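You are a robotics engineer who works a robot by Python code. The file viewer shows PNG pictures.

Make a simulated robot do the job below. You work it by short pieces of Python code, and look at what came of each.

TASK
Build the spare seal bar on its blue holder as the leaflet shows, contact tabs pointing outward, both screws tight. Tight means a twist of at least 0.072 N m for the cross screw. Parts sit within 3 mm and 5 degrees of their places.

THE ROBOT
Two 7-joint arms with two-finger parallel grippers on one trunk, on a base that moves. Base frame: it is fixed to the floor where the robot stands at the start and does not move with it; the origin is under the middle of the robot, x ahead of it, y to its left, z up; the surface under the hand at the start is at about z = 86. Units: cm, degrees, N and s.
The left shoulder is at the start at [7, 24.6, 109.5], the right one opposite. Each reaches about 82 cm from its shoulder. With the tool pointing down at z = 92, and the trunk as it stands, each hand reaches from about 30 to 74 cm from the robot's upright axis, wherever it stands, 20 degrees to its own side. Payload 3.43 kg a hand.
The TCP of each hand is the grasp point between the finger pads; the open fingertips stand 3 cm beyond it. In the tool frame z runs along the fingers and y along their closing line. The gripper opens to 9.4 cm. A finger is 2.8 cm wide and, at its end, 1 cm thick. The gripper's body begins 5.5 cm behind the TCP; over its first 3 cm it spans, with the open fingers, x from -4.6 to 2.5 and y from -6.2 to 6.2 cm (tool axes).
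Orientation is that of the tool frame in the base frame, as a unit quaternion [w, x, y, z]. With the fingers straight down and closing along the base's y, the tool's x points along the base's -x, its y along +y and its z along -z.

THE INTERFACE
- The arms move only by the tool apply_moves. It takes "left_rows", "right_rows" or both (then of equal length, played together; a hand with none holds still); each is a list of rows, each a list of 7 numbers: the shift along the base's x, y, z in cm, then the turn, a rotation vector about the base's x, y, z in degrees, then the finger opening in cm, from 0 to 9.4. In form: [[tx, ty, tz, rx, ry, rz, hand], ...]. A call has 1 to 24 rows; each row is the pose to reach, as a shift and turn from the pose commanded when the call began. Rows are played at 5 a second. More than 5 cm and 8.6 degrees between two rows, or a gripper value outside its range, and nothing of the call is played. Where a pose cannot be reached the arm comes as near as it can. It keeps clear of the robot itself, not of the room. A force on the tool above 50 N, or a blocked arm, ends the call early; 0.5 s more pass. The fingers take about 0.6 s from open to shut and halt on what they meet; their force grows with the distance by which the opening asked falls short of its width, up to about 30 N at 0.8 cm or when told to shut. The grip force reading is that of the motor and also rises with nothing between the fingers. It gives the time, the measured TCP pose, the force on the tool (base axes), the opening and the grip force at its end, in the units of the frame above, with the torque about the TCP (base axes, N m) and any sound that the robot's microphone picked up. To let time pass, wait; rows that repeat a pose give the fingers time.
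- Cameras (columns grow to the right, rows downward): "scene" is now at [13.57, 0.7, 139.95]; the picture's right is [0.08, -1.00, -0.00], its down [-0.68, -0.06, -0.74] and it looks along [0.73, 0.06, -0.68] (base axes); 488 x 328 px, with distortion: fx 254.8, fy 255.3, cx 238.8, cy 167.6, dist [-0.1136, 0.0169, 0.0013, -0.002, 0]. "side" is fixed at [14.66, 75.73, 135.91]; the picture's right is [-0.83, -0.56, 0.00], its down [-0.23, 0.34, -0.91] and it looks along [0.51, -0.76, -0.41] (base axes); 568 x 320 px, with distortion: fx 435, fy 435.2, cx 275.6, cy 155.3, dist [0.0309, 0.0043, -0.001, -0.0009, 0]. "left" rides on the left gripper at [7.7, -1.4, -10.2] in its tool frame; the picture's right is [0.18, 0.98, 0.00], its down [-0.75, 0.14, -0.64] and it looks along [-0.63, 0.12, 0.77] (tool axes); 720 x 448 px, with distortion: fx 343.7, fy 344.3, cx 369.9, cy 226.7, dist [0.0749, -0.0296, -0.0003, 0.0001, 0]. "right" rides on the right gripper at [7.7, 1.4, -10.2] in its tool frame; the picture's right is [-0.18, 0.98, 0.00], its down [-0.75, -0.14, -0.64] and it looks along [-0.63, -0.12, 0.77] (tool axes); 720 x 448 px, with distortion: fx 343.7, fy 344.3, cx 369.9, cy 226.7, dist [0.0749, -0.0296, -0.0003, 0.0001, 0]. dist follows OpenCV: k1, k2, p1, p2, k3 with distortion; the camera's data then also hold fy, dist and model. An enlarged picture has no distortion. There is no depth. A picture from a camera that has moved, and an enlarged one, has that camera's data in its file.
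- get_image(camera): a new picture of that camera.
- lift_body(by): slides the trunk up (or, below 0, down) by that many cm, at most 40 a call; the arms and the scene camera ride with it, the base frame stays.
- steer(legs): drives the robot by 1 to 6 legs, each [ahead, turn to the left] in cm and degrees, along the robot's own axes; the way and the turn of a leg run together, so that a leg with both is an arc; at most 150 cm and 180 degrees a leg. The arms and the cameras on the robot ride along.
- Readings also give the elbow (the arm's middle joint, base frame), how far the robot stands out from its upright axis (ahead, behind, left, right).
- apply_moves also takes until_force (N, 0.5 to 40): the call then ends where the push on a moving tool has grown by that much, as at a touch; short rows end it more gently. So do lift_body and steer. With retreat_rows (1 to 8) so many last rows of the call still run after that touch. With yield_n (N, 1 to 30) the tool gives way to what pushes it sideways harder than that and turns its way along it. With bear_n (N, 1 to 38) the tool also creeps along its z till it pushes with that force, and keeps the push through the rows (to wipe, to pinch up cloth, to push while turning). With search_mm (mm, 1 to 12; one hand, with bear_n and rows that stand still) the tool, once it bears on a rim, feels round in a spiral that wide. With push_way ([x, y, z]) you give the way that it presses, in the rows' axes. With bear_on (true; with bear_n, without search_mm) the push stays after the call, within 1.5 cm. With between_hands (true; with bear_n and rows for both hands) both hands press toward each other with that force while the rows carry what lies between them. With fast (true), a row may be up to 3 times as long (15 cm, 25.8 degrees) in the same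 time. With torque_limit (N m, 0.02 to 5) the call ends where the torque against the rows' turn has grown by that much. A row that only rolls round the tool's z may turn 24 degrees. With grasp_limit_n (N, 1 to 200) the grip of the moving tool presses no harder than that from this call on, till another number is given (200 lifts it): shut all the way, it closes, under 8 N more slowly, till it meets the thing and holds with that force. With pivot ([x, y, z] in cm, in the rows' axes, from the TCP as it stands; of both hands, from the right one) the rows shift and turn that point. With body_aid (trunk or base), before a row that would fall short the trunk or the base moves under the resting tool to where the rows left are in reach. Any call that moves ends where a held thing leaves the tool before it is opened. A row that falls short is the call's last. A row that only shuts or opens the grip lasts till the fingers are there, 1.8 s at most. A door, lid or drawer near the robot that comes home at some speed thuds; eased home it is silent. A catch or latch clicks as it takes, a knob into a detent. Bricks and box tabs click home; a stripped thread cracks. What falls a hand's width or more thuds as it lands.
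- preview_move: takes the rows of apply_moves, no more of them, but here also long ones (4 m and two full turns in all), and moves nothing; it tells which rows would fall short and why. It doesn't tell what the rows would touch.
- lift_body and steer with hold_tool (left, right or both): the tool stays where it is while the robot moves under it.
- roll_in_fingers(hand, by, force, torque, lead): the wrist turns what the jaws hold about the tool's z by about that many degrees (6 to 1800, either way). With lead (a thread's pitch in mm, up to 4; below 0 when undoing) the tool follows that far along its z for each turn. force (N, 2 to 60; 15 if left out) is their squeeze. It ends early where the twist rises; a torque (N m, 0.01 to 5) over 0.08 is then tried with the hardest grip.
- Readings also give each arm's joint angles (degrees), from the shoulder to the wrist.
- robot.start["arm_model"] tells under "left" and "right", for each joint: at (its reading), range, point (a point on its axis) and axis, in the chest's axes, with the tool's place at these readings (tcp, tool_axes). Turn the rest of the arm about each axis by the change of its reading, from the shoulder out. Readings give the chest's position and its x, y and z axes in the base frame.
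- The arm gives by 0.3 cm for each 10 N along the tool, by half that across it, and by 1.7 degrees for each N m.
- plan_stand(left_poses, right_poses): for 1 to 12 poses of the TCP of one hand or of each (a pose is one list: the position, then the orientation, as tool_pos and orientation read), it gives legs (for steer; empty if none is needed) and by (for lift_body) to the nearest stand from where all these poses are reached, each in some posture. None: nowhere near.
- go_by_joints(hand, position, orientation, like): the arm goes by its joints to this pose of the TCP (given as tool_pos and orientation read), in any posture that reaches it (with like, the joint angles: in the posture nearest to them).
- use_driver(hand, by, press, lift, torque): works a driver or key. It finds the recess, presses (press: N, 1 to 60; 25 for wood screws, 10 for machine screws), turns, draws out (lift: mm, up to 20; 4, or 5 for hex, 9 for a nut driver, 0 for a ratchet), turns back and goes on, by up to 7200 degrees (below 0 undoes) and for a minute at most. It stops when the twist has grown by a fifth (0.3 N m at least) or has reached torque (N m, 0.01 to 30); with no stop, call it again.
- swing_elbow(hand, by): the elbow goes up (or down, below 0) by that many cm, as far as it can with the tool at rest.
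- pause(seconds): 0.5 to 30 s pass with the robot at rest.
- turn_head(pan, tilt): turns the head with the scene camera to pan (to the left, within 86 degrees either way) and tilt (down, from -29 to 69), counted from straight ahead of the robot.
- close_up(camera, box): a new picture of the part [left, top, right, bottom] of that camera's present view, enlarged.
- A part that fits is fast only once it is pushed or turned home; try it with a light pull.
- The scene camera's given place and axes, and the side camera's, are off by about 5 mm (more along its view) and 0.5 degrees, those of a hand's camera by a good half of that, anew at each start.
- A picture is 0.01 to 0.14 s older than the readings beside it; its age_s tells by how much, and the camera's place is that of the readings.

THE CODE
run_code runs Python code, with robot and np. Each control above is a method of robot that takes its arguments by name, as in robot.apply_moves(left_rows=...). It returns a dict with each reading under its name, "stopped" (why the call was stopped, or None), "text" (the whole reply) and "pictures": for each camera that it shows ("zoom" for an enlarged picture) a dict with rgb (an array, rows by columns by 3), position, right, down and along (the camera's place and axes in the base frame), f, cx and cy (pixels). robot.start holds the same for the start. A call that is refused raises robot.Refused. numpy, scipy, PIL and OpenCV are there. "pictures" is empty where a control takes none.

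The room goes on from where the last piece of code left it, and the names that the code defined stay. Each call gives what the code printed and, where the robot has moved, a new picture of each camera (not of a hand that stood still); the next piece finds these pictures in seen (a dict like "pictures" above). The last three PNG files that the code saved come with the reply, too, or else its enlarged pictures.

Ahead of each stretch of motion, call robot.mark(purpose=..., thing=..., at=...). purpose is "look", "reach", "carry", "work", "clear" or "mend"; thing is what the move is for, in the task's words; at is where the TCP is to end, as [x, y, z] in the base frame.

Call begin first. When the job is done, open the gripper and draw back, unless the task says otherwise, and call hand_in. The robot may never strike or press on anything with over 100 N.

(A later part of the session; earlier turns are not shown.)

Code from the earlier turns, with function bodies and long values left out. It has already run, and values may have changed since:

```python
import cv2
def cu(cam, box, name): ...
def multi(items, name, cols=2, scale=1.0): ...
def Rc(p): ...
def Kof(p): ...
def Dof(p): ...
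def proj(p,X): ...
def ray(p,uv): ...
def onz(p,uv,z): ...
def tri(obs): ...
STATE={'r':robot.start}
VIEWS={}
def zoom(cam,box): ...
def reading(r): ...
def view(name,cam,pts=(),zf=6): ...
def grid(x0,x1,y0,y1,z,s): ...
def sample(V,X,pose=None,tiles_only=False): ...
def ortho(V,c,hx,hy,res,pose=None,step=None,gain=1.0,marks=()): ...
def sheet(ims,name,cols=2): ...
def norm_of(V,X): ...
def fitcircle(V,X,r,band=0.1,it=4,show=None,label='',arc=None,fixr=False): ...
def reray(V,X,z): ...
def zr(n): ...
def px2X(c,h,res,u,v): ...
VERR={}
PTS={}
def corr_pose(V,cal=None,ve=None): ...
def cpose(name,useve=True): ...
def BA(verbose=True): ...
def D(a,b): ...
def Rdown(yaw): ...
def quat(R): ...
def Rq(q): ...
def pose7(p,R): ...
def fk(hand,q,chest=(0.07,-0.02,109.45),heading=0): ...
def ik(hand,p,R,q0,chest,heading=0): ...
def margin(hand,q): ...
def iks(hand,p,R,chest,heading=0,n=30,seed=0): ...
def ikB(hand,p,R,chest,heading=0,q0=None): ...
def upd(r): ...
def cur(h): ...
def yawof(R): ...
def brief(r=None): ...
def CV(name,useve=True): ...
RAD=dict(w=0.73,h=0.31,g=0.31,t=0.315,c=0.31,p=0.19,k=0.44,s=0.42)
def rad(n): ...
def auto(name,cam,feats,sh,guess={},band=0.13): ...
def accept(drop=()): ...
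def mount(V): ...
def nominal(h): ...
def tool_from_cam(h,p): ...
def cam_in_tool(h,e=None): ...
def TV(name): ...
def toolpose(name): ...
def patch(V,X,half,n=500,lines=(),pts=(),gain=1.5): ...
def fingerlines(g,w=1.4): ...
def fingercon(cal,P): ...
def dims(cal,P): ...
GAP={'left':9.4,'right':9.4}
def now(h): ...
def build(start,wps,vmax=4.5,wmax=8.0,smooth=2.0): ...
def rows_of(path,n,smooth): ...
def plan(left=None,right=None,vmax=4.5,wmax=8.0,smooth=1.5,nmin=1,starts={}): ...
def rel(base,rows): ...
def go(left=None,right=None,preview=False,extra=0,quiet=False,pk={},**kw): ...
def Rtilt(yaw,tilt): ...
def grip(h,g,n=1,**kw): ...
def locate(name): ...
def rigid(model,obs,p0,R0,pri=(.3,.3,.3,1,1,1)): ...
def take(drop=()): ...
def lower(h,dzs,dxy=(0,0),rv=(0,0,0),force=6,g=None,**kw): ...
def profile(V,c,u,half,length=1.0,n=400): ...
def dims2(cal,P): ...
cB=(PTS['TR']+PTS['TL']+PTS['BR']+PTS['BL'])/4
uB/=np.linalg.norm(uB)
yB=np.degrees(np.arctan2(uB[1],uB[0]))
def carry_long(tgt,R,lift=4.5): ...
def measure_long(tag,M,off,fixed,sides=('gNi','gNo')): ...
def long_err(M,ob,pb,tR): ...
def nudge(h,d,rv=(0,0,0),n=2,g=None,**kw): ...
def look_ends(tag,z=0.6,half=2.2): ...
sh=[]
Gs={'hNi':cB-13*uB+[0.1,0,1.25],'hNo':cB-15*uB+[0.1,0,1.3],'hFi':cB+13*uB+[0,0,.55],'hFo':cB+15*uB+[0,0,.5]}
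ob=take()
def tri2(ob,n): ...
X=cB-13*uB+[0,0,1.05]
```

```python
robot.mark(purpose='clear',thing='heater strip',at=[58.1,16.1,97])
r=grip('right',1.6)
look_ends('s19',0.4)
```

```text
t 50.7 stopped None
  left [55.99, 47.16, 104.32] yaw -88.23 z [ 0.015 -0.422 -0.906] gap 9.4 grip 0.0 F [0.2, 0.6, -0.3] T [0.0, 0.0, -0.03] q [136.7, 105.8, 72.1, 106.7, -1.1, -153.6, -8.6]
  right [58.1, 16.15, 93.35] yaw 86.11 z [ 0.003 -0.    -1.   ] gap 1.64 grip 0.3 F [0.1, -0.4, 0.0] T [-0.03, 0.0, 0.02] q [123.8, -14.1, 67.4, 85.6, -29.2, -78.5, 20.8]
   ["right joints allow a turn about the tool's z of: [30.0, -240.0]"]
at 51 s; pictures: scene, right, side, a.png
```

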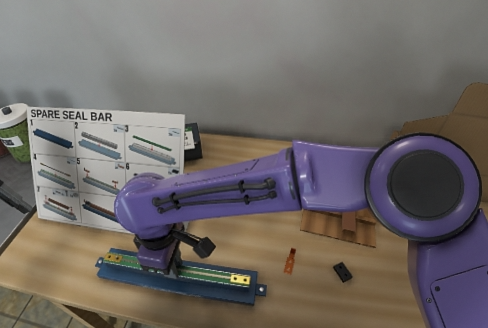

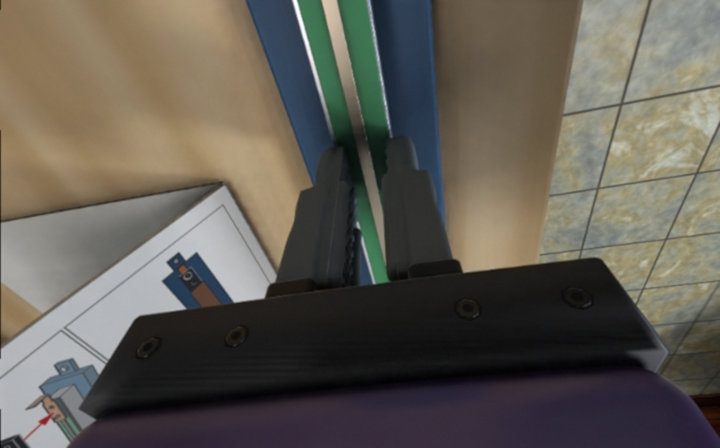

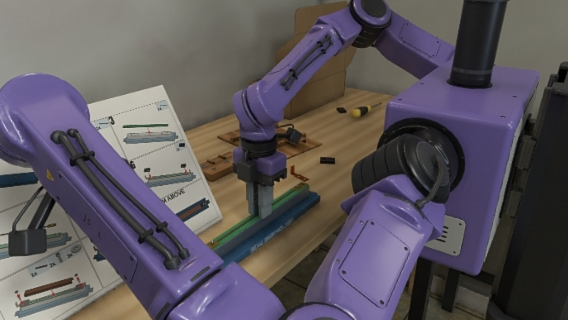

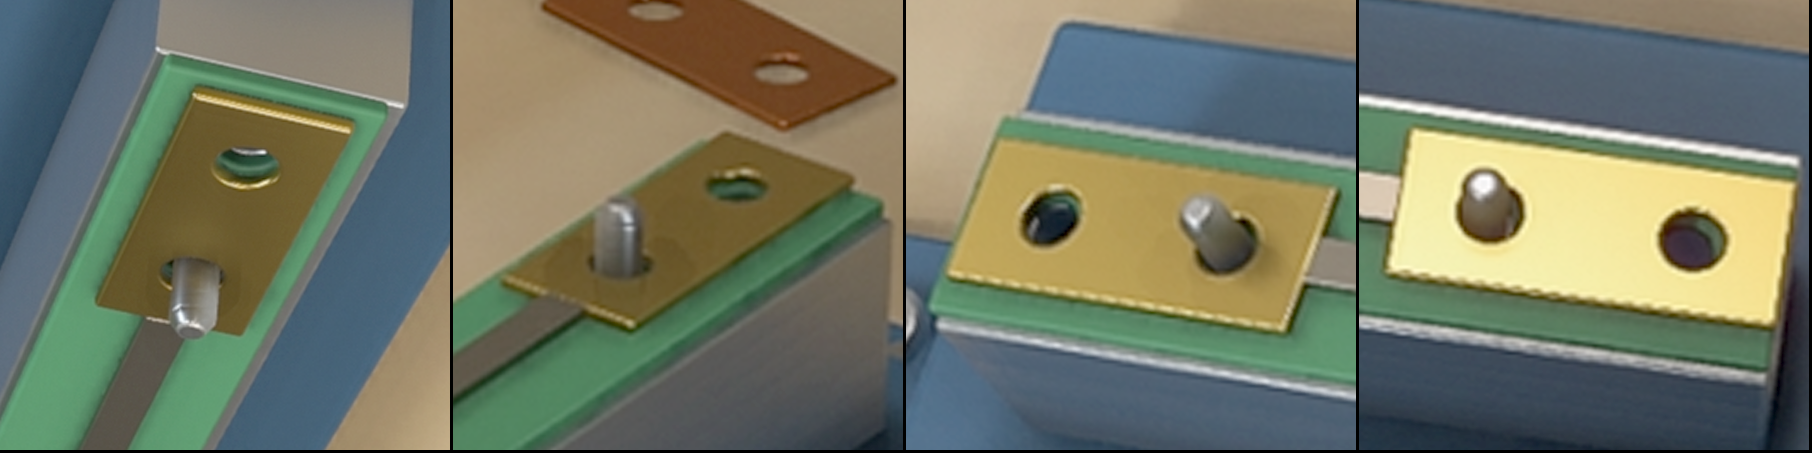

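```python
RAD.update(u=0.315)
ut=PTS['t1o']-PTS['t1i']; ut[2]=0; ut/=np.linalg.norm(ut); wt=np.array([-ut[1],ut[0],0]); print(PTS['t1i'],np.degrees(np.arctan2(ut[1],ut[0])))
def tablines(Xi,u,L=4.5,H=2.0):
    w=np.array([-u[1],u[0],0]); z=np.array([0,0,1.]); P=lambda a,b,c=0:Xi+a*u+b*w+c*z
    return [[P(-1,-.9),P(-1,.9),P(3,.9),P(3,-.9),P(-1,-.9)],[P(3,.6),P(L,.6),P(L,.6,H),P(L,-.6,H),P(L,-.6),P(3,-.6)],[P(L,.6),P(L,-.6)]]
c=PTS['t1i']+2.3*ut+[0,0,0.5]
view('s19side','side',[c]); view('s19scene','scene',[c])
ims=[patch(CV(n),c,3.6,600,lines=tablines(PTS['t1i'],ut))[0] for n in('s0left','s1right','s19scene','s19side')]
V=CV('s1right'); a=fitcircle(V,reray(V,(55.3,-75.1,86.3),86.02)*0+np.array([55.45,-75.45,86.02]),0.31,band=0.2)[0]; b=fitcircle(V,a+[0.24,-1.98,0],0.31,band=0.12)[0]; print(a,b)
u2=b-a; u2/=np.linalg.norm(u2); T2=(a,u2)
ims+=[patch(CV(n),a+2.3*u2+[0,0,.5],3.6,600,lines=tablines(a,u2))[0] for n in('s1right','s0side')]
sheet(ims,'a.png',3)
```

```text
[62.094 -8.278 86.016] -15.05051037000236
[ 55.42 -75.47  86.02] [ 55.669 -77.536  86.02 ]
at 51 s; pictures: a.png
```

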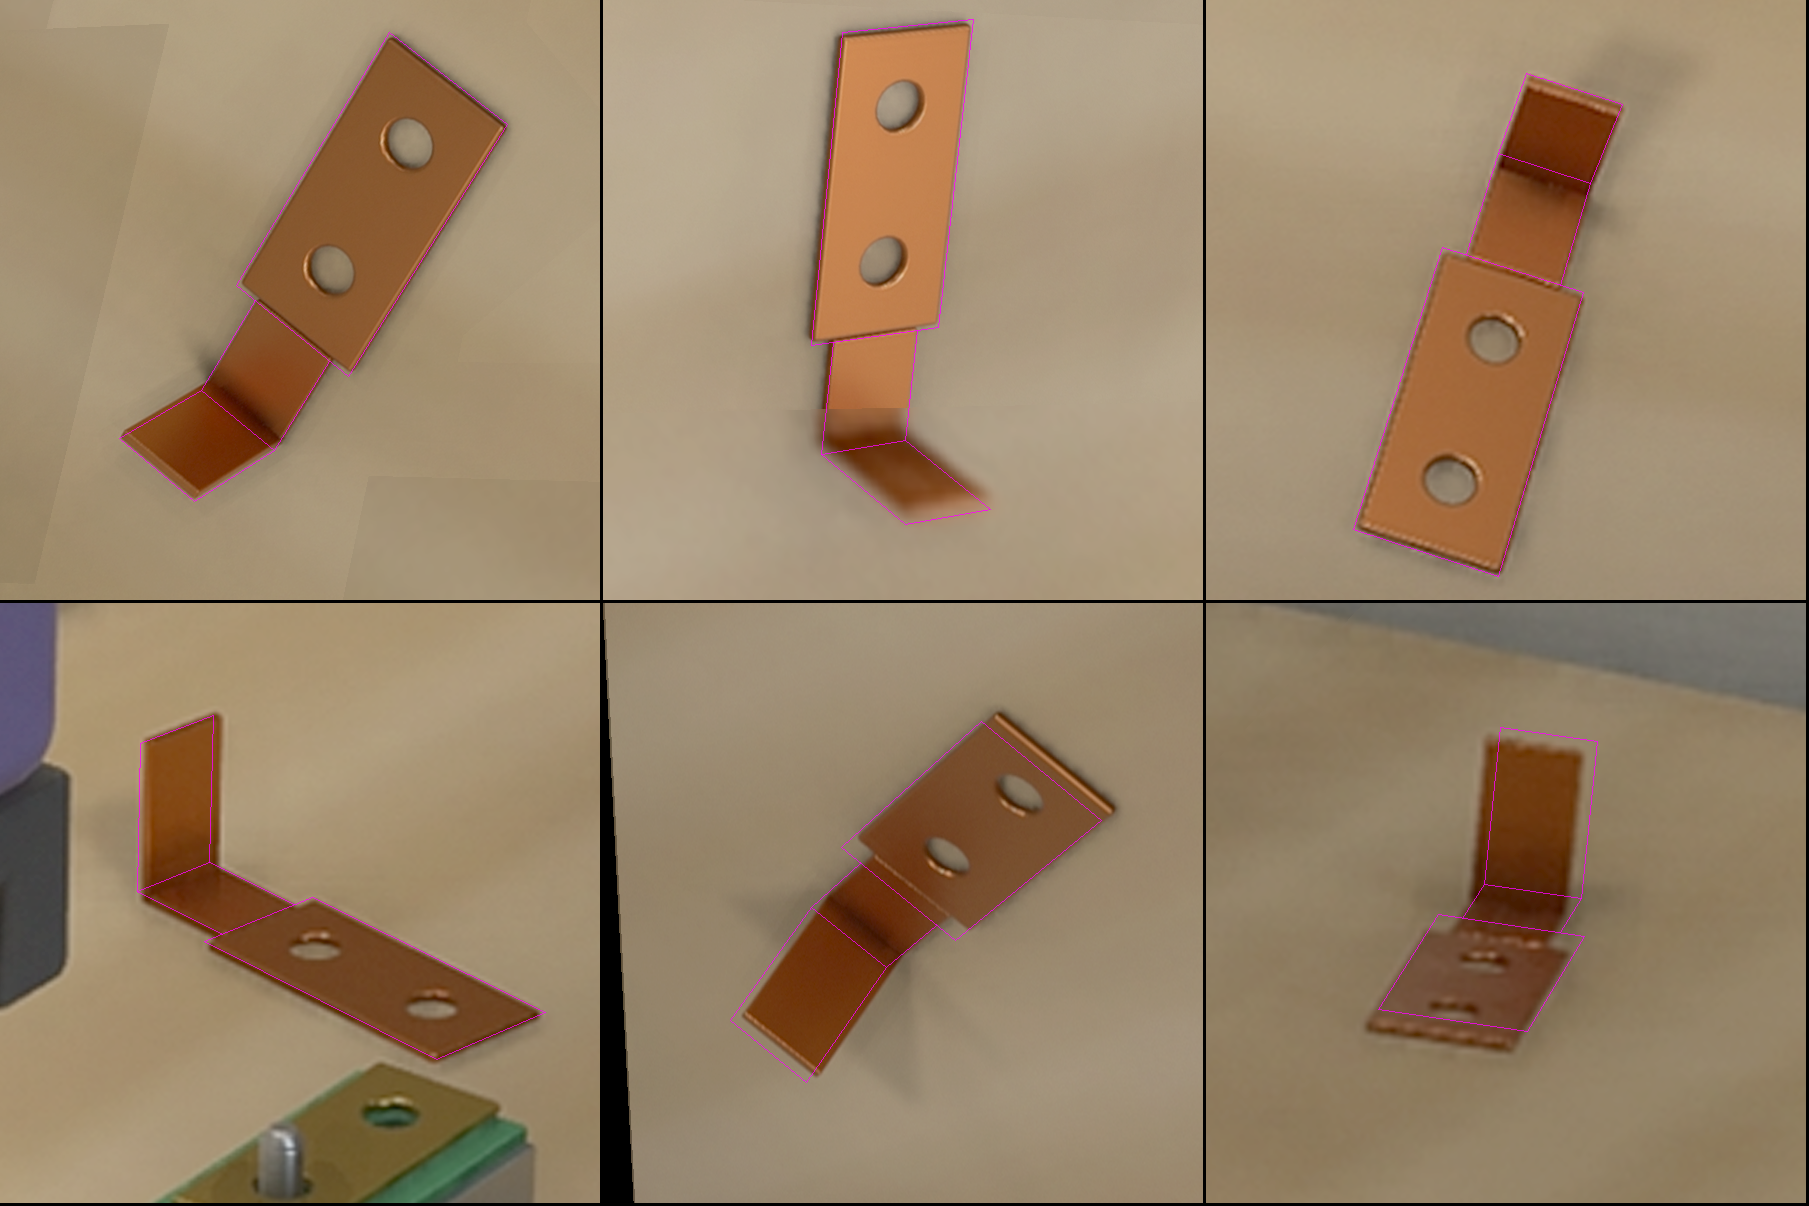

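```python
Vs=CV('s0side')
sheet([ortho(CV('s1right'),(65,-75,85.9),25,25,0.08,step=5),ortho(Vs,(65,-75,85.9),25,25,0.08,step=5),cv2.resize(VIEWS['s0side']['full']['rgb'][0:200,330:568],None,fx=3,fy=3)],'a.png',3)
```

```text
at 51 s; pictures: none, as the robot has not moved
```

View /workdir/runs/start0/a.png

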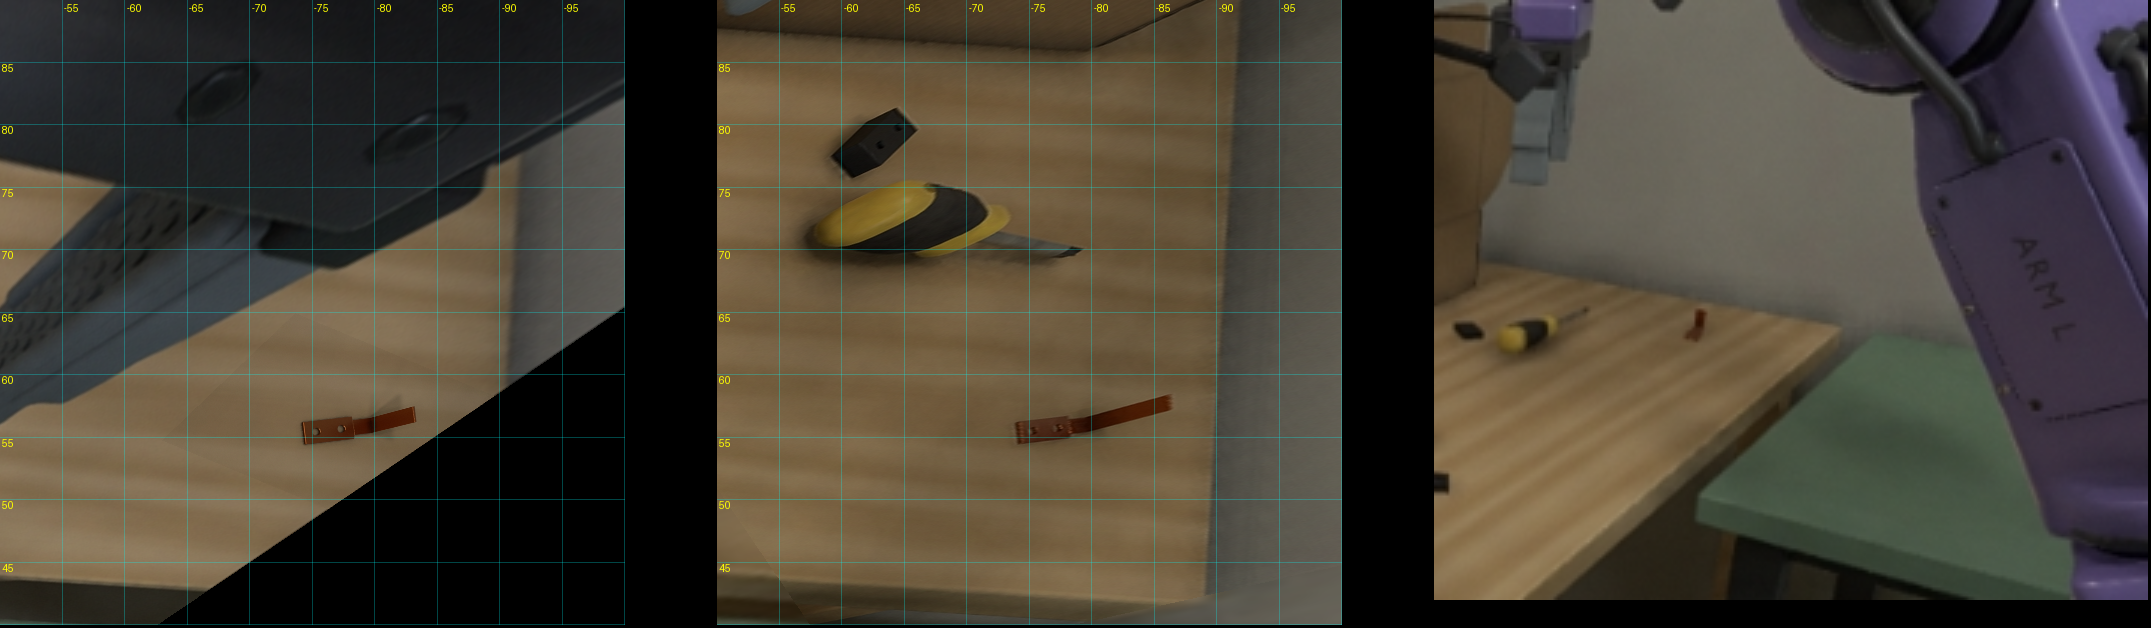

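```python
U1=PTS['t1i']+4.45*ut; y1=np.degrees(np.arctan2(ut[1],ut[0]))-90
t2i=np.array([55.40,-75.25,86.02]); U2=t2i+4.45*u2; y2=np.degrees(np.arctan2(u2[1],u2[0]))+90
print(U1,y1,U2,y2)
tp,tR=now('right')
Rw=[(tp+[0,0,4.5],tR,1.6,3.0),((63,-30,99),Rdown(45),1.6),((U2[0],U2[1]+1,96),Rdown(y2),1.6),((U2[0],U2[1],92.8),Rdown(y2),1.6,2.5)]
Lw=[((58,25,102),Rtilt(-95,10),5.0,4.0),((U1[0]-0.5,U1[1]+1,96.5),Rdown(y1),1.6,4.0),((U1[0],U1[1],92.8),Rdown(y1),1.6,2.0)]
st,rows=go(Lw,Rw,preview=True,pk=dict(vmax=4.9))
print(min(np.linalg.norm(a[0]-b[0]) for a,b in zip(rows['left'],rows['right'])))
```

```text
[66.391 -9.434 86.016] -105.05051037000236 [ 55.932 -79.668  86.02 ] 6.862973288070492
24 rows: every row is in reach
29.02214262319708
at 51 s; pictures: scene, side
```

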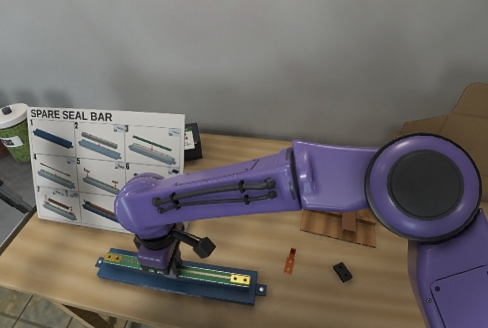

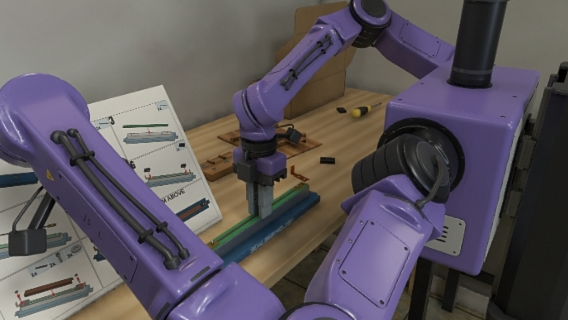

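```python
robot.mark(purpose='reach',thing='contact tabs',at=[float(U2[0]),float(U2[1]),89.55])
r=go(Lw,Rw,pk=dict(vmax=4.9))
sh=[]
auto('s20left','left',['t1i','t1o','c1a','c1b'],sh)
auto('s20right','right',['u2i','u2o'],sh,{'u2i':t2i,'u2o':t2i+2*u2})
sheet(sh,'a.png',8)
```

```text
t 56.4 stopped None
  left [66.61, -9.55, 92.82] yaw -105.21 z [-0.002  0.003 -1.   ] gap 1.6 grip 0.0 F [0.3, -0.4, 0.0] T [0.01, -0.03, -0.01] q [115.2, -2.0, 67.5, 83.2, -35.9, -85.9, -4.9]
  right [55.74, -79.55, 92.46] yaw 7.00 z [ 0.002  0.002 -1.   ] gap 1.64 grip 0.1 F [-0.4, 0.1, 1.2] T [-0.02, -0.03, 0.01] q [134.6, 82.3, 36.1, 38.1, -44.9, -107.2, -19.8]
   ["left joints allow a turn about the tool's z of: [210.0, -120.0]", "right joints allow a turn about the tool's z of: [200.0, -150.0]"]
   left 24 rows; at [66.536 -9.448 92.892] yaw -105.09 miss [ 0.145 -0.015  0.092] [ 0.208 -0.01  -0.037]
   right 24 rows; at [ 55.744 -79.438  92.471] yaw 6.85 miss [-0.188  0.23  -0.329] [ 0.153 -0.163 -0.015]
s20left t1i [62.134 -8.248 86.016] d [0.04 0.03] r 0.319 e 0.009
s20left t1o [64.033 -8.769 86.011] d [0.006 0.029] r 0.320 e 0.010
s20left c1a [ 62.699 -20.286  86.793] d [-0.298 -0.138] r 0.284 e 0.016
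s20left c1b [ 61.638 -20.592  86.782] d [0.422 0.463] r 0.338 e 0.018
s20right u2i [ 55.563 -75.608  86.02 ] d [ 0.163 -0.358] r 0.345 e 0.016
s20right u2o [ 55.541 -77.566  86.02 ] d [-0.098 -0.33 ] r 0.333 e 0.015
at 56 s; pictures: scene, right, left, side, a.png
```

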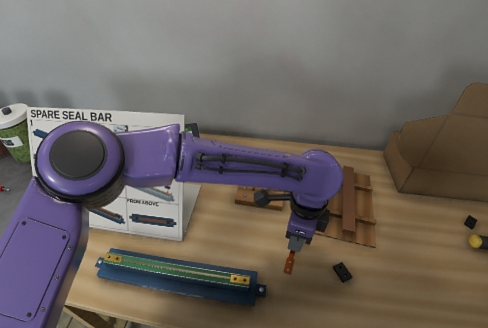

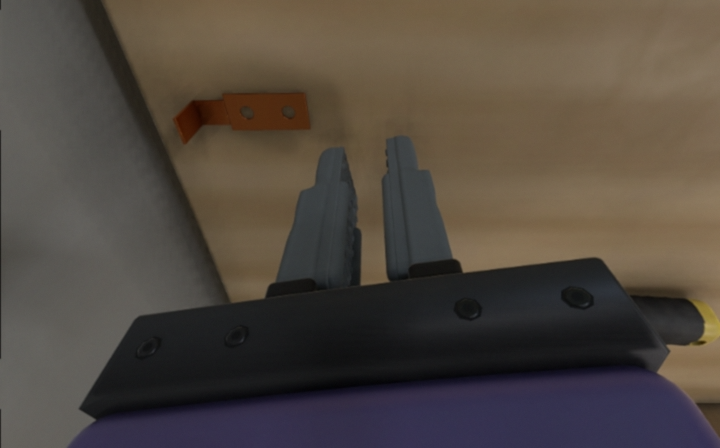

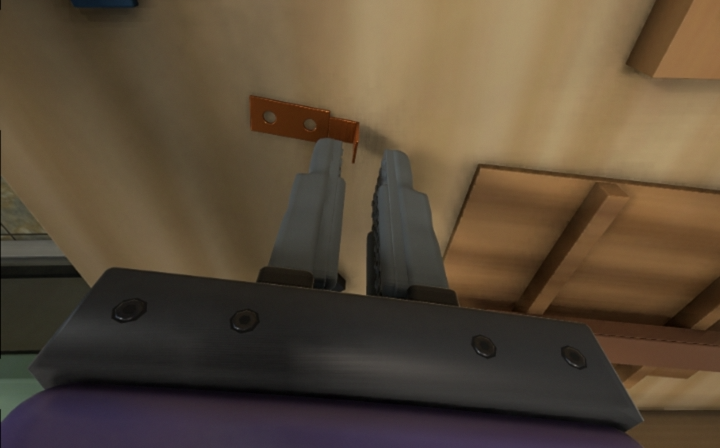

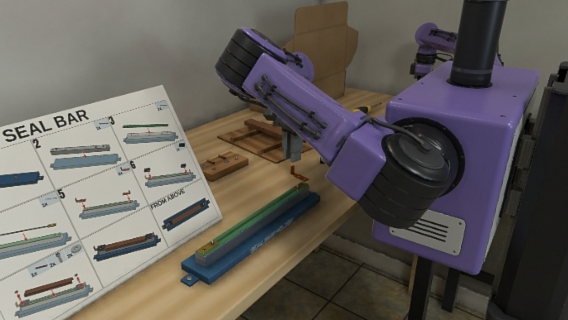

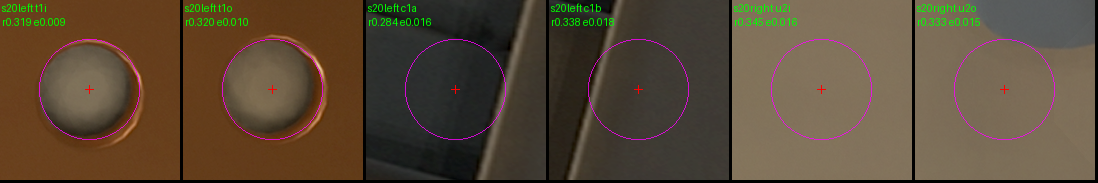

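```python
accept(drop=['c1a','c1b','u2i','u2o'])
V=CV('s20right')
for uv in[(288,112),(247,112),(150,110),(229,300),(95,0)]: print(uv,onz(V['full'],uv,86.0))
a=onz(V['full'],(288,112),86.02); b=onz(V['full'],(247,112),86.02)
view('s20right','right',[a,b,b+(b-a)*1.3+[0,0,1]])
V=CV('s20right')
sheet([ortho(V,(58,-82,86.0),9,10,0.025,step=1)],'a.png')
print(STATE['r']['text'])
```

```text
(288, 112) [ 54.268 -83.362  86.   ]
(247, 112) [ 54.16  -85.336  86.   ]
(150, 110) [ 53.836 -89.871  86.   ]
(229, 300) [ 68.235 -90.884  86.   ]
(95, 0) [ 49.479 -89.889  86.   ]
time: 56.4
left_tool_pos: [66.61, -9.55, 92.82]
left_orientation: [-0.002, 0.794, 0.607, 0.0]
left_contact_force: [0.3, -0.4, 0.0]
left_torque: [0.01, -0.03, -0.01]
left_finger_gap: 1.6
left_finger_force: 0.0
left_joint angles: [115.2, -2.0, 67.5, 83.2, -35.9, -85.9, -4.9]
left_elbow: [55.98, 20.62, 120.94]
right_tool_pos: [55.74, -79.55, 92.46]
right_orientation: [0.001, -0.061, 0.998, 0.001]
right_contact_force: [-0.4, 0.1, 1.2]
right_torque: [-0.02, -0.03, 0.01]
right_finger_gap: 1.64
right_finger_force: 0.1
right_joint angles: [134.6, 82.3, 36.1, 38.1, -44.9, -107.2, -19.8]
right_elbow: [35.31, -53.18, 111.96]
left joints allow a turn about the tool's z of: [210.0, -120.0]
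right joints allow a turn about the tool's z of: [200.0, -150.0]
trunk travel left (down, up): [-67.6, 16.4]
robot x, y, heading: [22.28, 0.09, -0.1]
stands out: [49.6, 27.2, 30.9, 84.9]
chest position: [22.37, 0.04, 109.67]
chest axes: [[1.0, 0.0012, -0.0001], [-0.0012, 1.0, 0.0004], [0.0001, -0.0004, 1.0]]
head pan, tilt: [4.7, 42.6]
at 56 s; pictures: a.png
```

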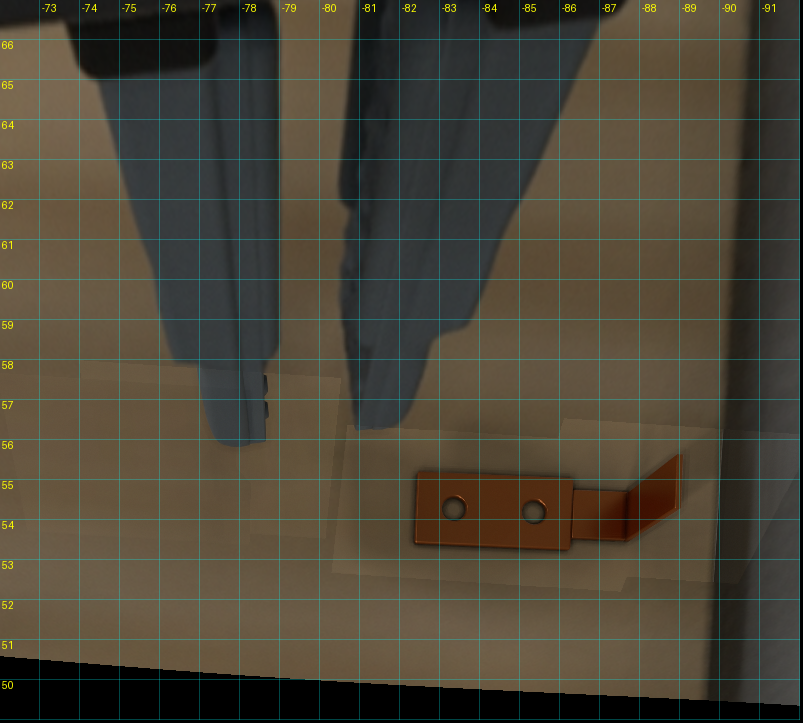

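```python
sh=[]
auto('s20right','right',['u2i','u2o'],sh,{'u2i':a,'u2o':b}); ob=take()
V=CV('s20right')
def fromnorm(name,o,z):
    Rn,t=corr_pose(VIEWS[name],ve=VERR.get(name)); d=Rn@np.r_[o,1]; return t+d*(z-t[2])/d[2]
for z in(85.9,86.02,86.15):
    a=fromnorm('s20right',ob['s20right','u2i'],z); b=fromnorm('s20right',ob['s20right','u2o'],z); print(z,a,b,np.linalg.norm(a-b))
a=fromnorm('s20right',ob['s20right','u2i'],86.02); b=fromnorm('s20right',ob['s20right','u2o'],86.02)
u2=(b-a)/np.linalg.norm(b-a); t2i=a; y2=np.degrees(np.arctan2(u2[1],u2[0])); print(y2)
sheet([patch(V,a+2.3*u2+[0,0,.5],3.6,600,lines=tablines(a,u2))[0]]+sh,'a.png',3)
TILT=28
R2g=Rtilt(y2,TILT); tip=a+4.1*u2; tip[2]=86.02+0.3+1.4*np.sin(np.radians(TILT)); P2g=tip-R2g.apply([0,0,3.05]); print(P2g)
for nm,x in dict(farcorner=(-1.4,0,3),body=(-4.6,0,-5.5),body2=(-6,0,-12),wrist=(-7,0,-19),cam=(7.7,0,-10.2)).items(): print(nm,P2g+R2g.apply(x))
chest=np.array([22.4,0,109.45])
q=np.array(STATE['r']['right_joint angles'])
q1,e=ikB('right',P2g,R2g,chest,q0=q); print(q1.round(0),e)
R2p=Rtilt(yB-180,TILT); P2p=cB-13*uB+[0,0,0.45]+R2p.apply(R2g.inv().apply(P2g-a)); print(P2p)
for q0 in([150,0,48,116,-16,-56,160],[110,0,80,90,-40,-100,160],[160,-10,40,100,0,-50,150]):
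    q2,e=ikB('right',P2p,R2p,chest,q0=q0); print(q2.round(0),e,fk('right',q2,chest)[2][3])
```

```text
s20right u2i [ 54.28  -83.354  86.02 ] d [0.019 0.003] r 0.308 e 0.006
s20right u2o [ 54.19  -85.345  86.02 ] d [ 0.037 -0.016] r 0.302 e 0.003
85.9 [ 54.326 -83.386  85.9  ] [ 54.235 -85.39   85.9  ] 2.0068039670950464
86.02 [ 54.28  -83.354  86.02 ] [ 54.19  -85.345  86.02 ] 1.9923858099952771
86.15 [ 54.23 -83.32  86.15] [ 54.141 -85.295  86.15 ] 1.9767661398038627
-92.58832537286175
[ 54.159 -86.02   89.67 ]
farcorner [ 54.04  -88.662  87.679]
body [ 54.092 -87.498  96.686]
body2 [ 54.174 -85.684 103.082]
wrist [ 54.283 -83.283 109.733]
cam [ 54.682 -74.444  95.061]
[150.  62. -35.  54. -34. -51.  66.] 2.7437257513187794e-05
[57.098  0.598 93.992]
[159. -23.  44. 104.   7. -79. 172.] 1.8319665915043422 [ 40.464 -11.402 132.903]
[159. -23.  44. 104.   7. -79. 172.] 1.831966591800706 [ 40.464 -11.402 132.903]
[159. -23.  44. 104.   7. -79. 172.] 1.831966591550021 [ 40.464 -11.402 132.903]
at 56 s; pictures: a.png
```

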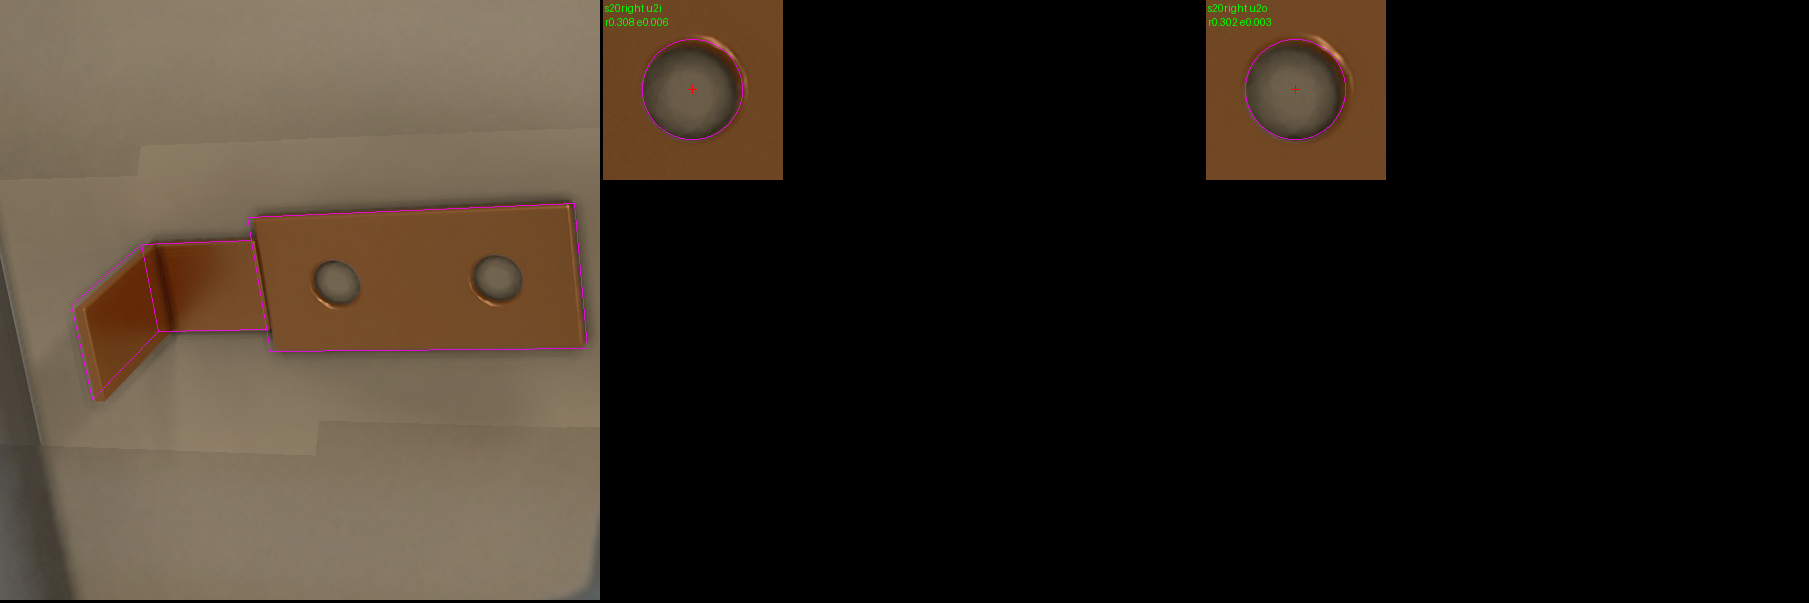

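```python
R2p=Rtilt(yB,TILT); P2p=cB+13*uB+[0,0,0.45]+R2p.apply(R2g.inv().apply(P2g-t2i)); print(P2p)
q2,e=ikB('right',P2p,R2p,chest,q0=[110,-8,80,70,-40,-100,20]); print(q2.round(0),e,fk('right',q2,chest)[2][3])
P1p=cB-17.45*uB+[0,0,4]; q2,e=ikB('left',P1p,Rdown(yB-270),chest,q0=STATE['r']['left_joint angles']); print(P1p,q2.round(0),e)
locate('s20left'); tl,Rl=toolpose('s20left'); print(tl,yawof(Rl))
pre=P2g+[0,1.0,3.0]
Rw=[((55.3,-79.5,94),Rtilt(-45,10),2.0),((pre[0],pre[1]+1,pre[2]+1),R2g,2.6),(pre,R2g,2.6,1.5)]
Lw=[((U1[0],U1[1],89.6),Rdown(y1),1.6,1.0)]
st,rows=go(Lw,Rw,preview=True)
for p,R,g in rows['right']:
    C=np.array([[x,y,z] for x in(-4.6,2.5) for y in(-6.2,6.2) for z in(-5.5,-8.5)]+[[x,y,3] for x in(-1.4,1.4) for y in(-2.3,2.3)]); W=p+R.apply(C); print(p,'min y %.1f min z %.1f'%(W[:,1].min(),W[:,2].min()))
```

```text
[59.114 31.87  93.992]
[ 93. -23.  90.  66. -69. -73.  23.] 0.15058070438596452 [ 54.846 -10.574 110.587]
[56.983 -1.18  93.891] [125.  16.  68. 117. -41. -79. -73.] 0.00022836659523883533
locate s20left [-0.01  -0.012  0.028 -0.013  0.013  0.002] res 0.015565306537518087
[66.524 -9.463 92.922] -105.08529016422352
16 rows: every row is in reach
[ 55.721 -79.441  92.55 ] min y -85.8 min z 89.5
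[ 55.663 -79.449  92.748] min y -85.8 min z 89.7
[ 55.599 -79.458  92.97 ] min y -86.2 min z 89.9
[ 55.534 -79.467  93.192] min y -86.5 min z 90.0
[ 55.47  -79.476  93.414] min y -86.7 min z 90.2
[ 55.406 -79.485  93.636] min y -86.7 min z 90.4
[ 55.34  -79.503  93.855] min y -86.6 min z 90.7
[ 55.231 -79.791  93.964] min y -86.5 min z 90.7
[ 55.066 -80.428  93.932] min y -86.5 min z 90.6
[ 54.893 -81.11   93.883] min y -86.5 min z 90.5
[ 54.721 -81.793  93.833] min y -86.3 min z 90.5
[ 54.549 -82.475  93.783] min y -86.0 min z 90.4
[ 54.377 -83.157  93.733] min y -85.9 min z 90.4
[ 54.222 -83.872  93.588] min y -86.5 min z 90.3
[ 54.159 -84.661  93.028] min y -87.4 min z 89.7
[ 54.159 -85.02   92.67 ] min y -87.8 min z 89.4
at 56 s; pictures: scene, side
```

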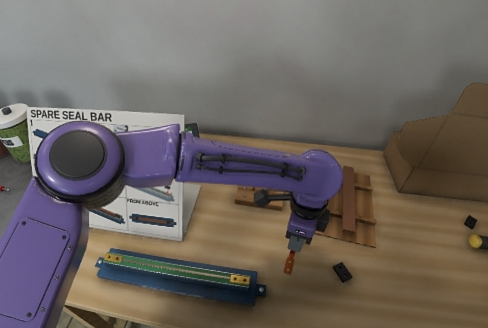

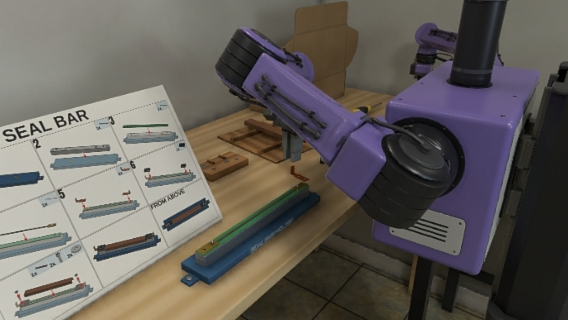

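```python
TILT=35
R2g=Rtilt(y2,TILT); tip=t2i+4.55*u2; tip[2]=85.92+0.15+1.4*np.sin(np.radians(TILT)); P2g=tip-R2g.apply([0,0,3.05]); print(P2g)
R2p=Rtilt(yB,TILT); P2p=cB+13*uB+[0,0,0.45]+R2p.apply(R2g.inv().apply(P2g-t2i)); print(P2p)
for dz in(0,2,5):
    q2,e=ikB('right',P2p+[0,0,dz],R2p,chest,q0=[110,-8,80,70,-40,-100,20]); print(q2.round(0),round(e,3),fk('right',q2,chest)[2][3])
pre=P2g+[0,1.0,2.9]
Rw=[((55.3,-79.5,94),Rtilt(-45,12),2.0),((pre[0],pre[1]+1,pre[2]+1),R2g,2.6),(pre,R2g,2.6,1.5)]
Lw=[((U1[0],U1[1],89.6),Rdown(y1),1.6,1.0)]
robot.mark(purpose='reach',thing='contact tabs',at=[float(x) for x in P2g])
r=go(Lw,Rw,pk=dict(starts={'left':(tl,Rl)},wmax=7))
sh=[]
auto('s21left','left',['t1i','t1o'],sh)
auto('s21right','right',['u2i','u2o'],sh,{'u2i':t2i,'u2o':t2i+2*u2})
sheet(sh,'a.png',8)
```

```text
[ 54.153 -86.152  89.371]
[59.122 32.002 93.693]
[ 91. -19.  89.  71. -75. -63.  22.] 0.001 [ 55.765 -12.338 109.777]
[ 95. -19.  89.  71. -71. -63.  22.] 0.001 [ 55.678 -12.334 111.589]
[101. -19.  89.  71. -64. -63.  21.] 0.001 [ 55.312 -12.303 114.248]
t 60.4 stopped None
  left [66.33, -9.51, 89.66] yaw -105.27 z [ 0.001 -0.004 -1.   ] gap 1.6 grip 0.1 F [0.3, -0.1, -0.1] T [0.0, 0.0, 0.0] q [111.9, -1.9, 65.9, 84.4, -40.5, -82.0, -5.0]
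  right [54.45, -85.18, 92.65] yaw -92.44 z [-0.023 -0.572 -0.82 ] gap 2.51 grip 0.0 F [0.3, 0.3, -0.7] T [0.02, 0.0, -0.03] q [142.0, 101.5, 49.2, 64.7, -105.2, -92.5, 88.1]
   ["left joints allow a turn about the tool's z of: [190.0, -130.0]", "right joints allow a turn about the tool's z of: [80.0, -260.0]"]
   left 18 rows; at [66.42  -9.239 89.603] yaw -105.07 miss [0.028 0.194 0.003] [-0.246 -0.072 -0.018]
   right 18 rows; at [ 54.338 -85.274  92.608] yaw -92.52 miss [ 0.185 -0.122  0.337] [ 0.073 -0.002  0.069]
s21left t1i [62.168 -8.183 86.016] d [0.074 0.095] r 0.316 e 0.010
s21left t1o [64.091 -8.702 86.011] d [0.064 0.096] r 0.311 e 0.010
s21right u2i [ 54.234 -83.535  86.02 ] d [-0.045 -0.18 ] r 0.315 e 0.009
s21right u2o [ 54.146 -85.551  86.02 ] d [-0.044 -0.198] r 0.311 e 0.007
at 60 s; pictures: scene, right, left, side, a.png
```

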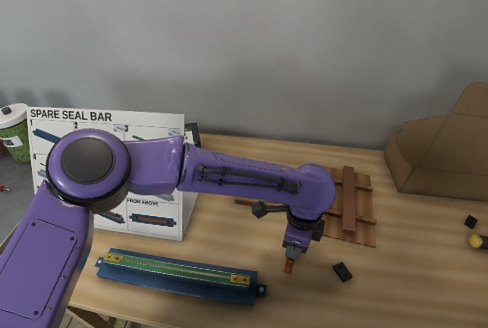

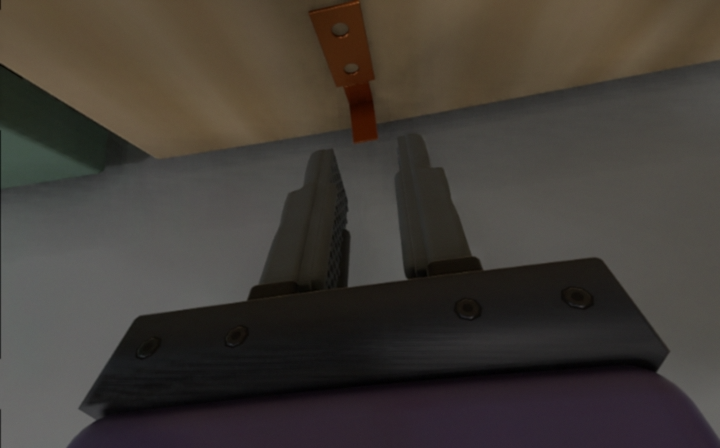

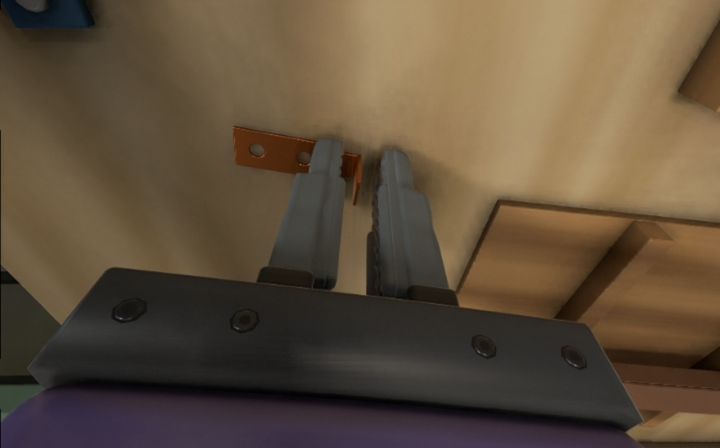

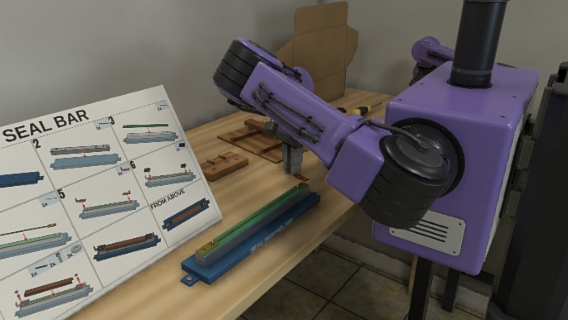

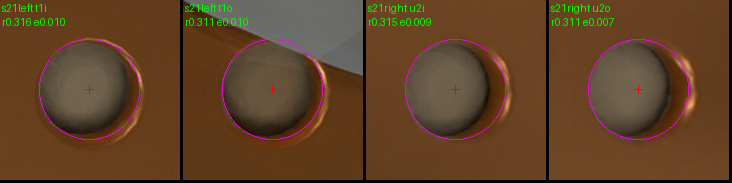

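```python
ob=take()
def pair(name,o1,o2,d=2.0):
    """two marks a known distance apart on a level face, from one view"""
    z=VIEWS[name]['full']['position'][2]-10
    a=fromnorm(name,o1,z); b=fromnorm(name,o2,z); c=corr_pose(VIEWS[name],ve=VERR.get(name))[1]; k=d/np.linalg.norm(a-b)
    return c+(a-c)*k,c+(b-c)*k
a,b=pair('s21right',ob['s21right','u2i'],ob['s21right','u2o']); print(a,b)
al,bl=pair('s21left',ob['s21left','t1i'],ob['s21left','t1o']); tl,Rl=toolpose('s21left'); print(al,bl,Rl.inv().apply(al-tl),Rl.inv().apply(bl-tl))
tp,tR=toolpose('s21right')
u2=(b-a)/2; tip=a+4.55*u2; tip[2]=a[2]-0.1+0.15+1.4*np.sin(np.radians(TILT)); P2g=tip-R2g.apply([0,0,3.05]); d=P2g-tp; print(P2g,d)
rows=[[float(d[0]*min(1,k*1.5)),float(d[1]*min(1,k*1.3)),float(d[2]*k),0,0,0,2.6] for k in(0.15,0.3,0.45,0.6,0.75,0.87,0.95,1.0)]
r=upd(robot.apply_moves(right_rows=rows,until_force=4)); brief(); print(now('right')[0])
sh=[]
auto('s22right','right',['u2i','u2o'],sh,{'u2i':a,'u2o':b}); ob=take()
a,b=pair('s22right',ob['s22right','u2i'],ob['s22right','u2o']); tp,tR=toolpose('s22right'); print(a,b,tR.inv().apply(a-tp),tR.inv().apply(b-tp))
print('low corner above tab top',(tp+tR.apply([1.4,0,3.05]))-a)
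```

```text
[ 54.252 -83.443  86.114] [ 54.164 -85.441  86.114]
[62.148 -8.21  85.963] [64.08  -8.727 85.963] [-0.103 -4.401  3.63 ] [-0.1   -2.401  3.634]
[ 54.131 -86.241  89.465] [-0.207 -0.967 -3.143]
t 62.3 stopped None
  left [66.33, -9.51, 89.66] yaw -105.27 z [ 0.001 -0.004 -1.   ] gap 1.6 grip 0.2 F [0.3, -1.4, -0.1] T [0.0, 0.02, 0.01] q [111.9, -1.9, 66.0, 84.4, -40.5, -82.0, -5.0]
  right [54.01, -86.12, 89.42] yaw -92.44 z [-0.023 -0.572 -0.82 ] gap 2.51 grip 0.1 F [-0.6, 0.1, -0.5] T [0.01, -0.02, -0.04] q [140.3, 100.1, 43.9, 60.9, -104.5, -84.5, 86.4]
   ["right joints allow a turn about the tool's z of: [90.0, -260.0]"]
[ 54.199 -86.217  89.553]
s22right u2i [ 54.391 -83.38   86.114] d [0.139 0.062] r 0.312 e 0.008
s22right u2o [ 54.301 -85.363  86.114] d [0.137 0.077] r 0.300 e 0.006
[ 54.378 -83.45   86.058] [ 54.288 -85.448  86.058] [4.274 0.048 1.278] [2.634 0.043 2.423]
low corner above tab top [-0.192 -3.365  0.192]
at 62 s; pictures: scene, right, side, 536_zoom.png, 537_zoom.png
```

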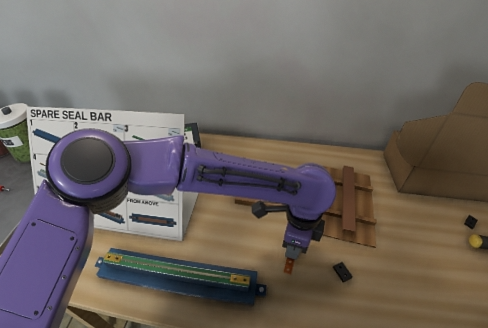

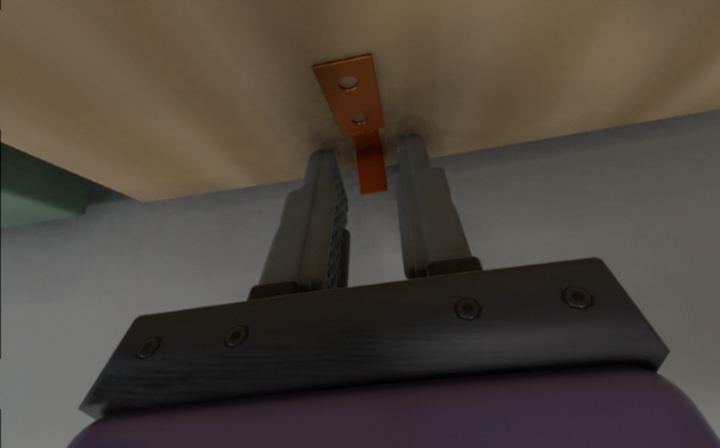

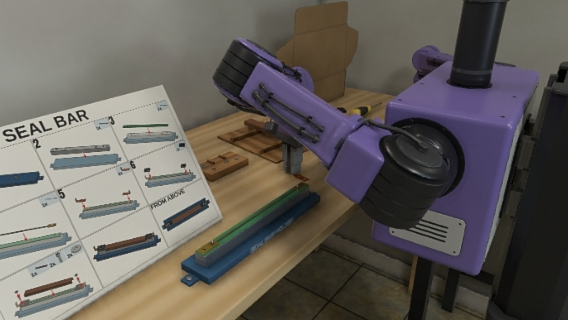

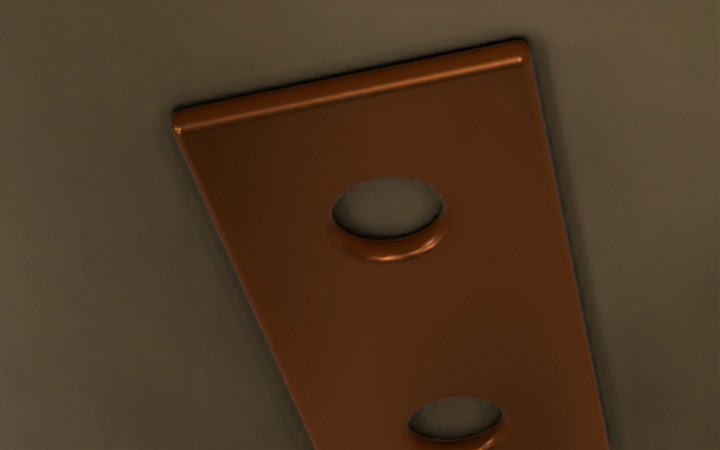

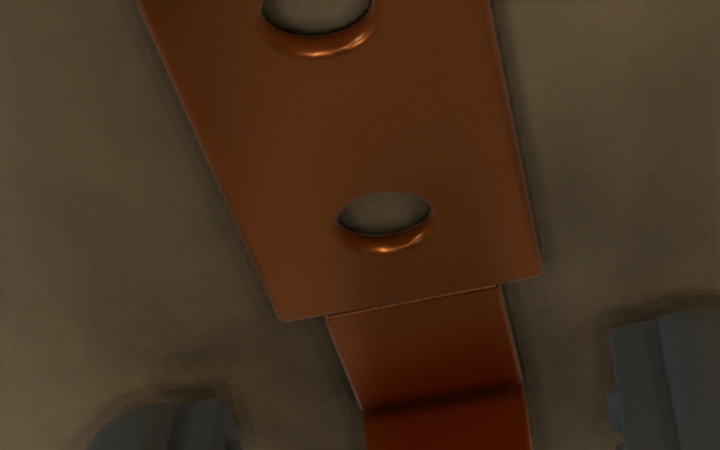

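```python
r=upd(robot.apply_moves(left_rows=[[0,0,0,0,0,0,0]],right_rows=[[0,0,0,0,0,0,0]],grasp_limit_n=15)); GAP.update(left=0,right=0); brief()
sh=[]
auto('s23right','right',['u2i','u2o'],sh,{'u2i':a,'u2o':b}); auto('s23left','left',['t1i','t1o'],sh,{'t1i':al,'t1o':bl}); ob=take()
sheet(sh,'a.png',8)
a,b=pair('s23right',ob['s23right','u2i'],ob['s23right','u2o']); tp,tR=toolpose('s23right'); H2=(tR.inv().apply(a-tp),tR.inv().apply(b-tp)); print(H2)
al,bl=pair('s23left',ob['s23left','t1i'],ob['s23left','t1o']); tl,Rl=toolpose('s23left'); H1=(Rl.inv().apply(al-tl),Rl.inv().apply(bl-tl)); print(H1)
```

```text
t 63.4 stopped None
  left [66.34, -9.56, 89.63] yaw -105.27 z [ 0.001 -0.004 -1.   ] gap 0.05 grip 15.6 F [-0.5, 0.9, 0.3] T [-0.02, 0.02, -0.03] q [111.9, -2.1, 65.9, 84.2, -40.5, -82.0, -5.0]
  right [54.13, -86.26, 89.49] yaw -92.44 z [-0.023 -0.572 -0.82 ] gap 1.12 grip 13.6 F [-0.1, 0.5, -0.2] T [-0.03, -0.03, 0.01] q [140.3, 100.2, 43.9, 61.1, -104.5, -84.5, 86.5]
   ["left joints allow a turn about the tool's z of: [190.0, -130.0]", "right joints allow a turn about the tool's z of: [90.0, -260.0]"]
s23right u2i [ 54.307 -83.384  86.058] d [-0.071  0.066] r 0.312 e 0.007
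s23right u2o [ 54.207 -85.364  86.058] d [-0.081  0.084] r 0.300 e 0.009
s23left t1i [62.21  -8.355 85.963] d [ 0.063 -0.146] r 0.320 e 0.009
s23left t1o [64.147 -8.876 85.963] d [ 0.067 -0.148] r 0.320 e 0.010
(array([4.141, 0.001, 1.374]), array([ 2.501, -0.012,  2.518]))
(array([-0.073, -4.351,  3.596]), array([-0.071, -2.351,  3.599]))
at 63 s; pictures: scene, right, left, side, a.png
```

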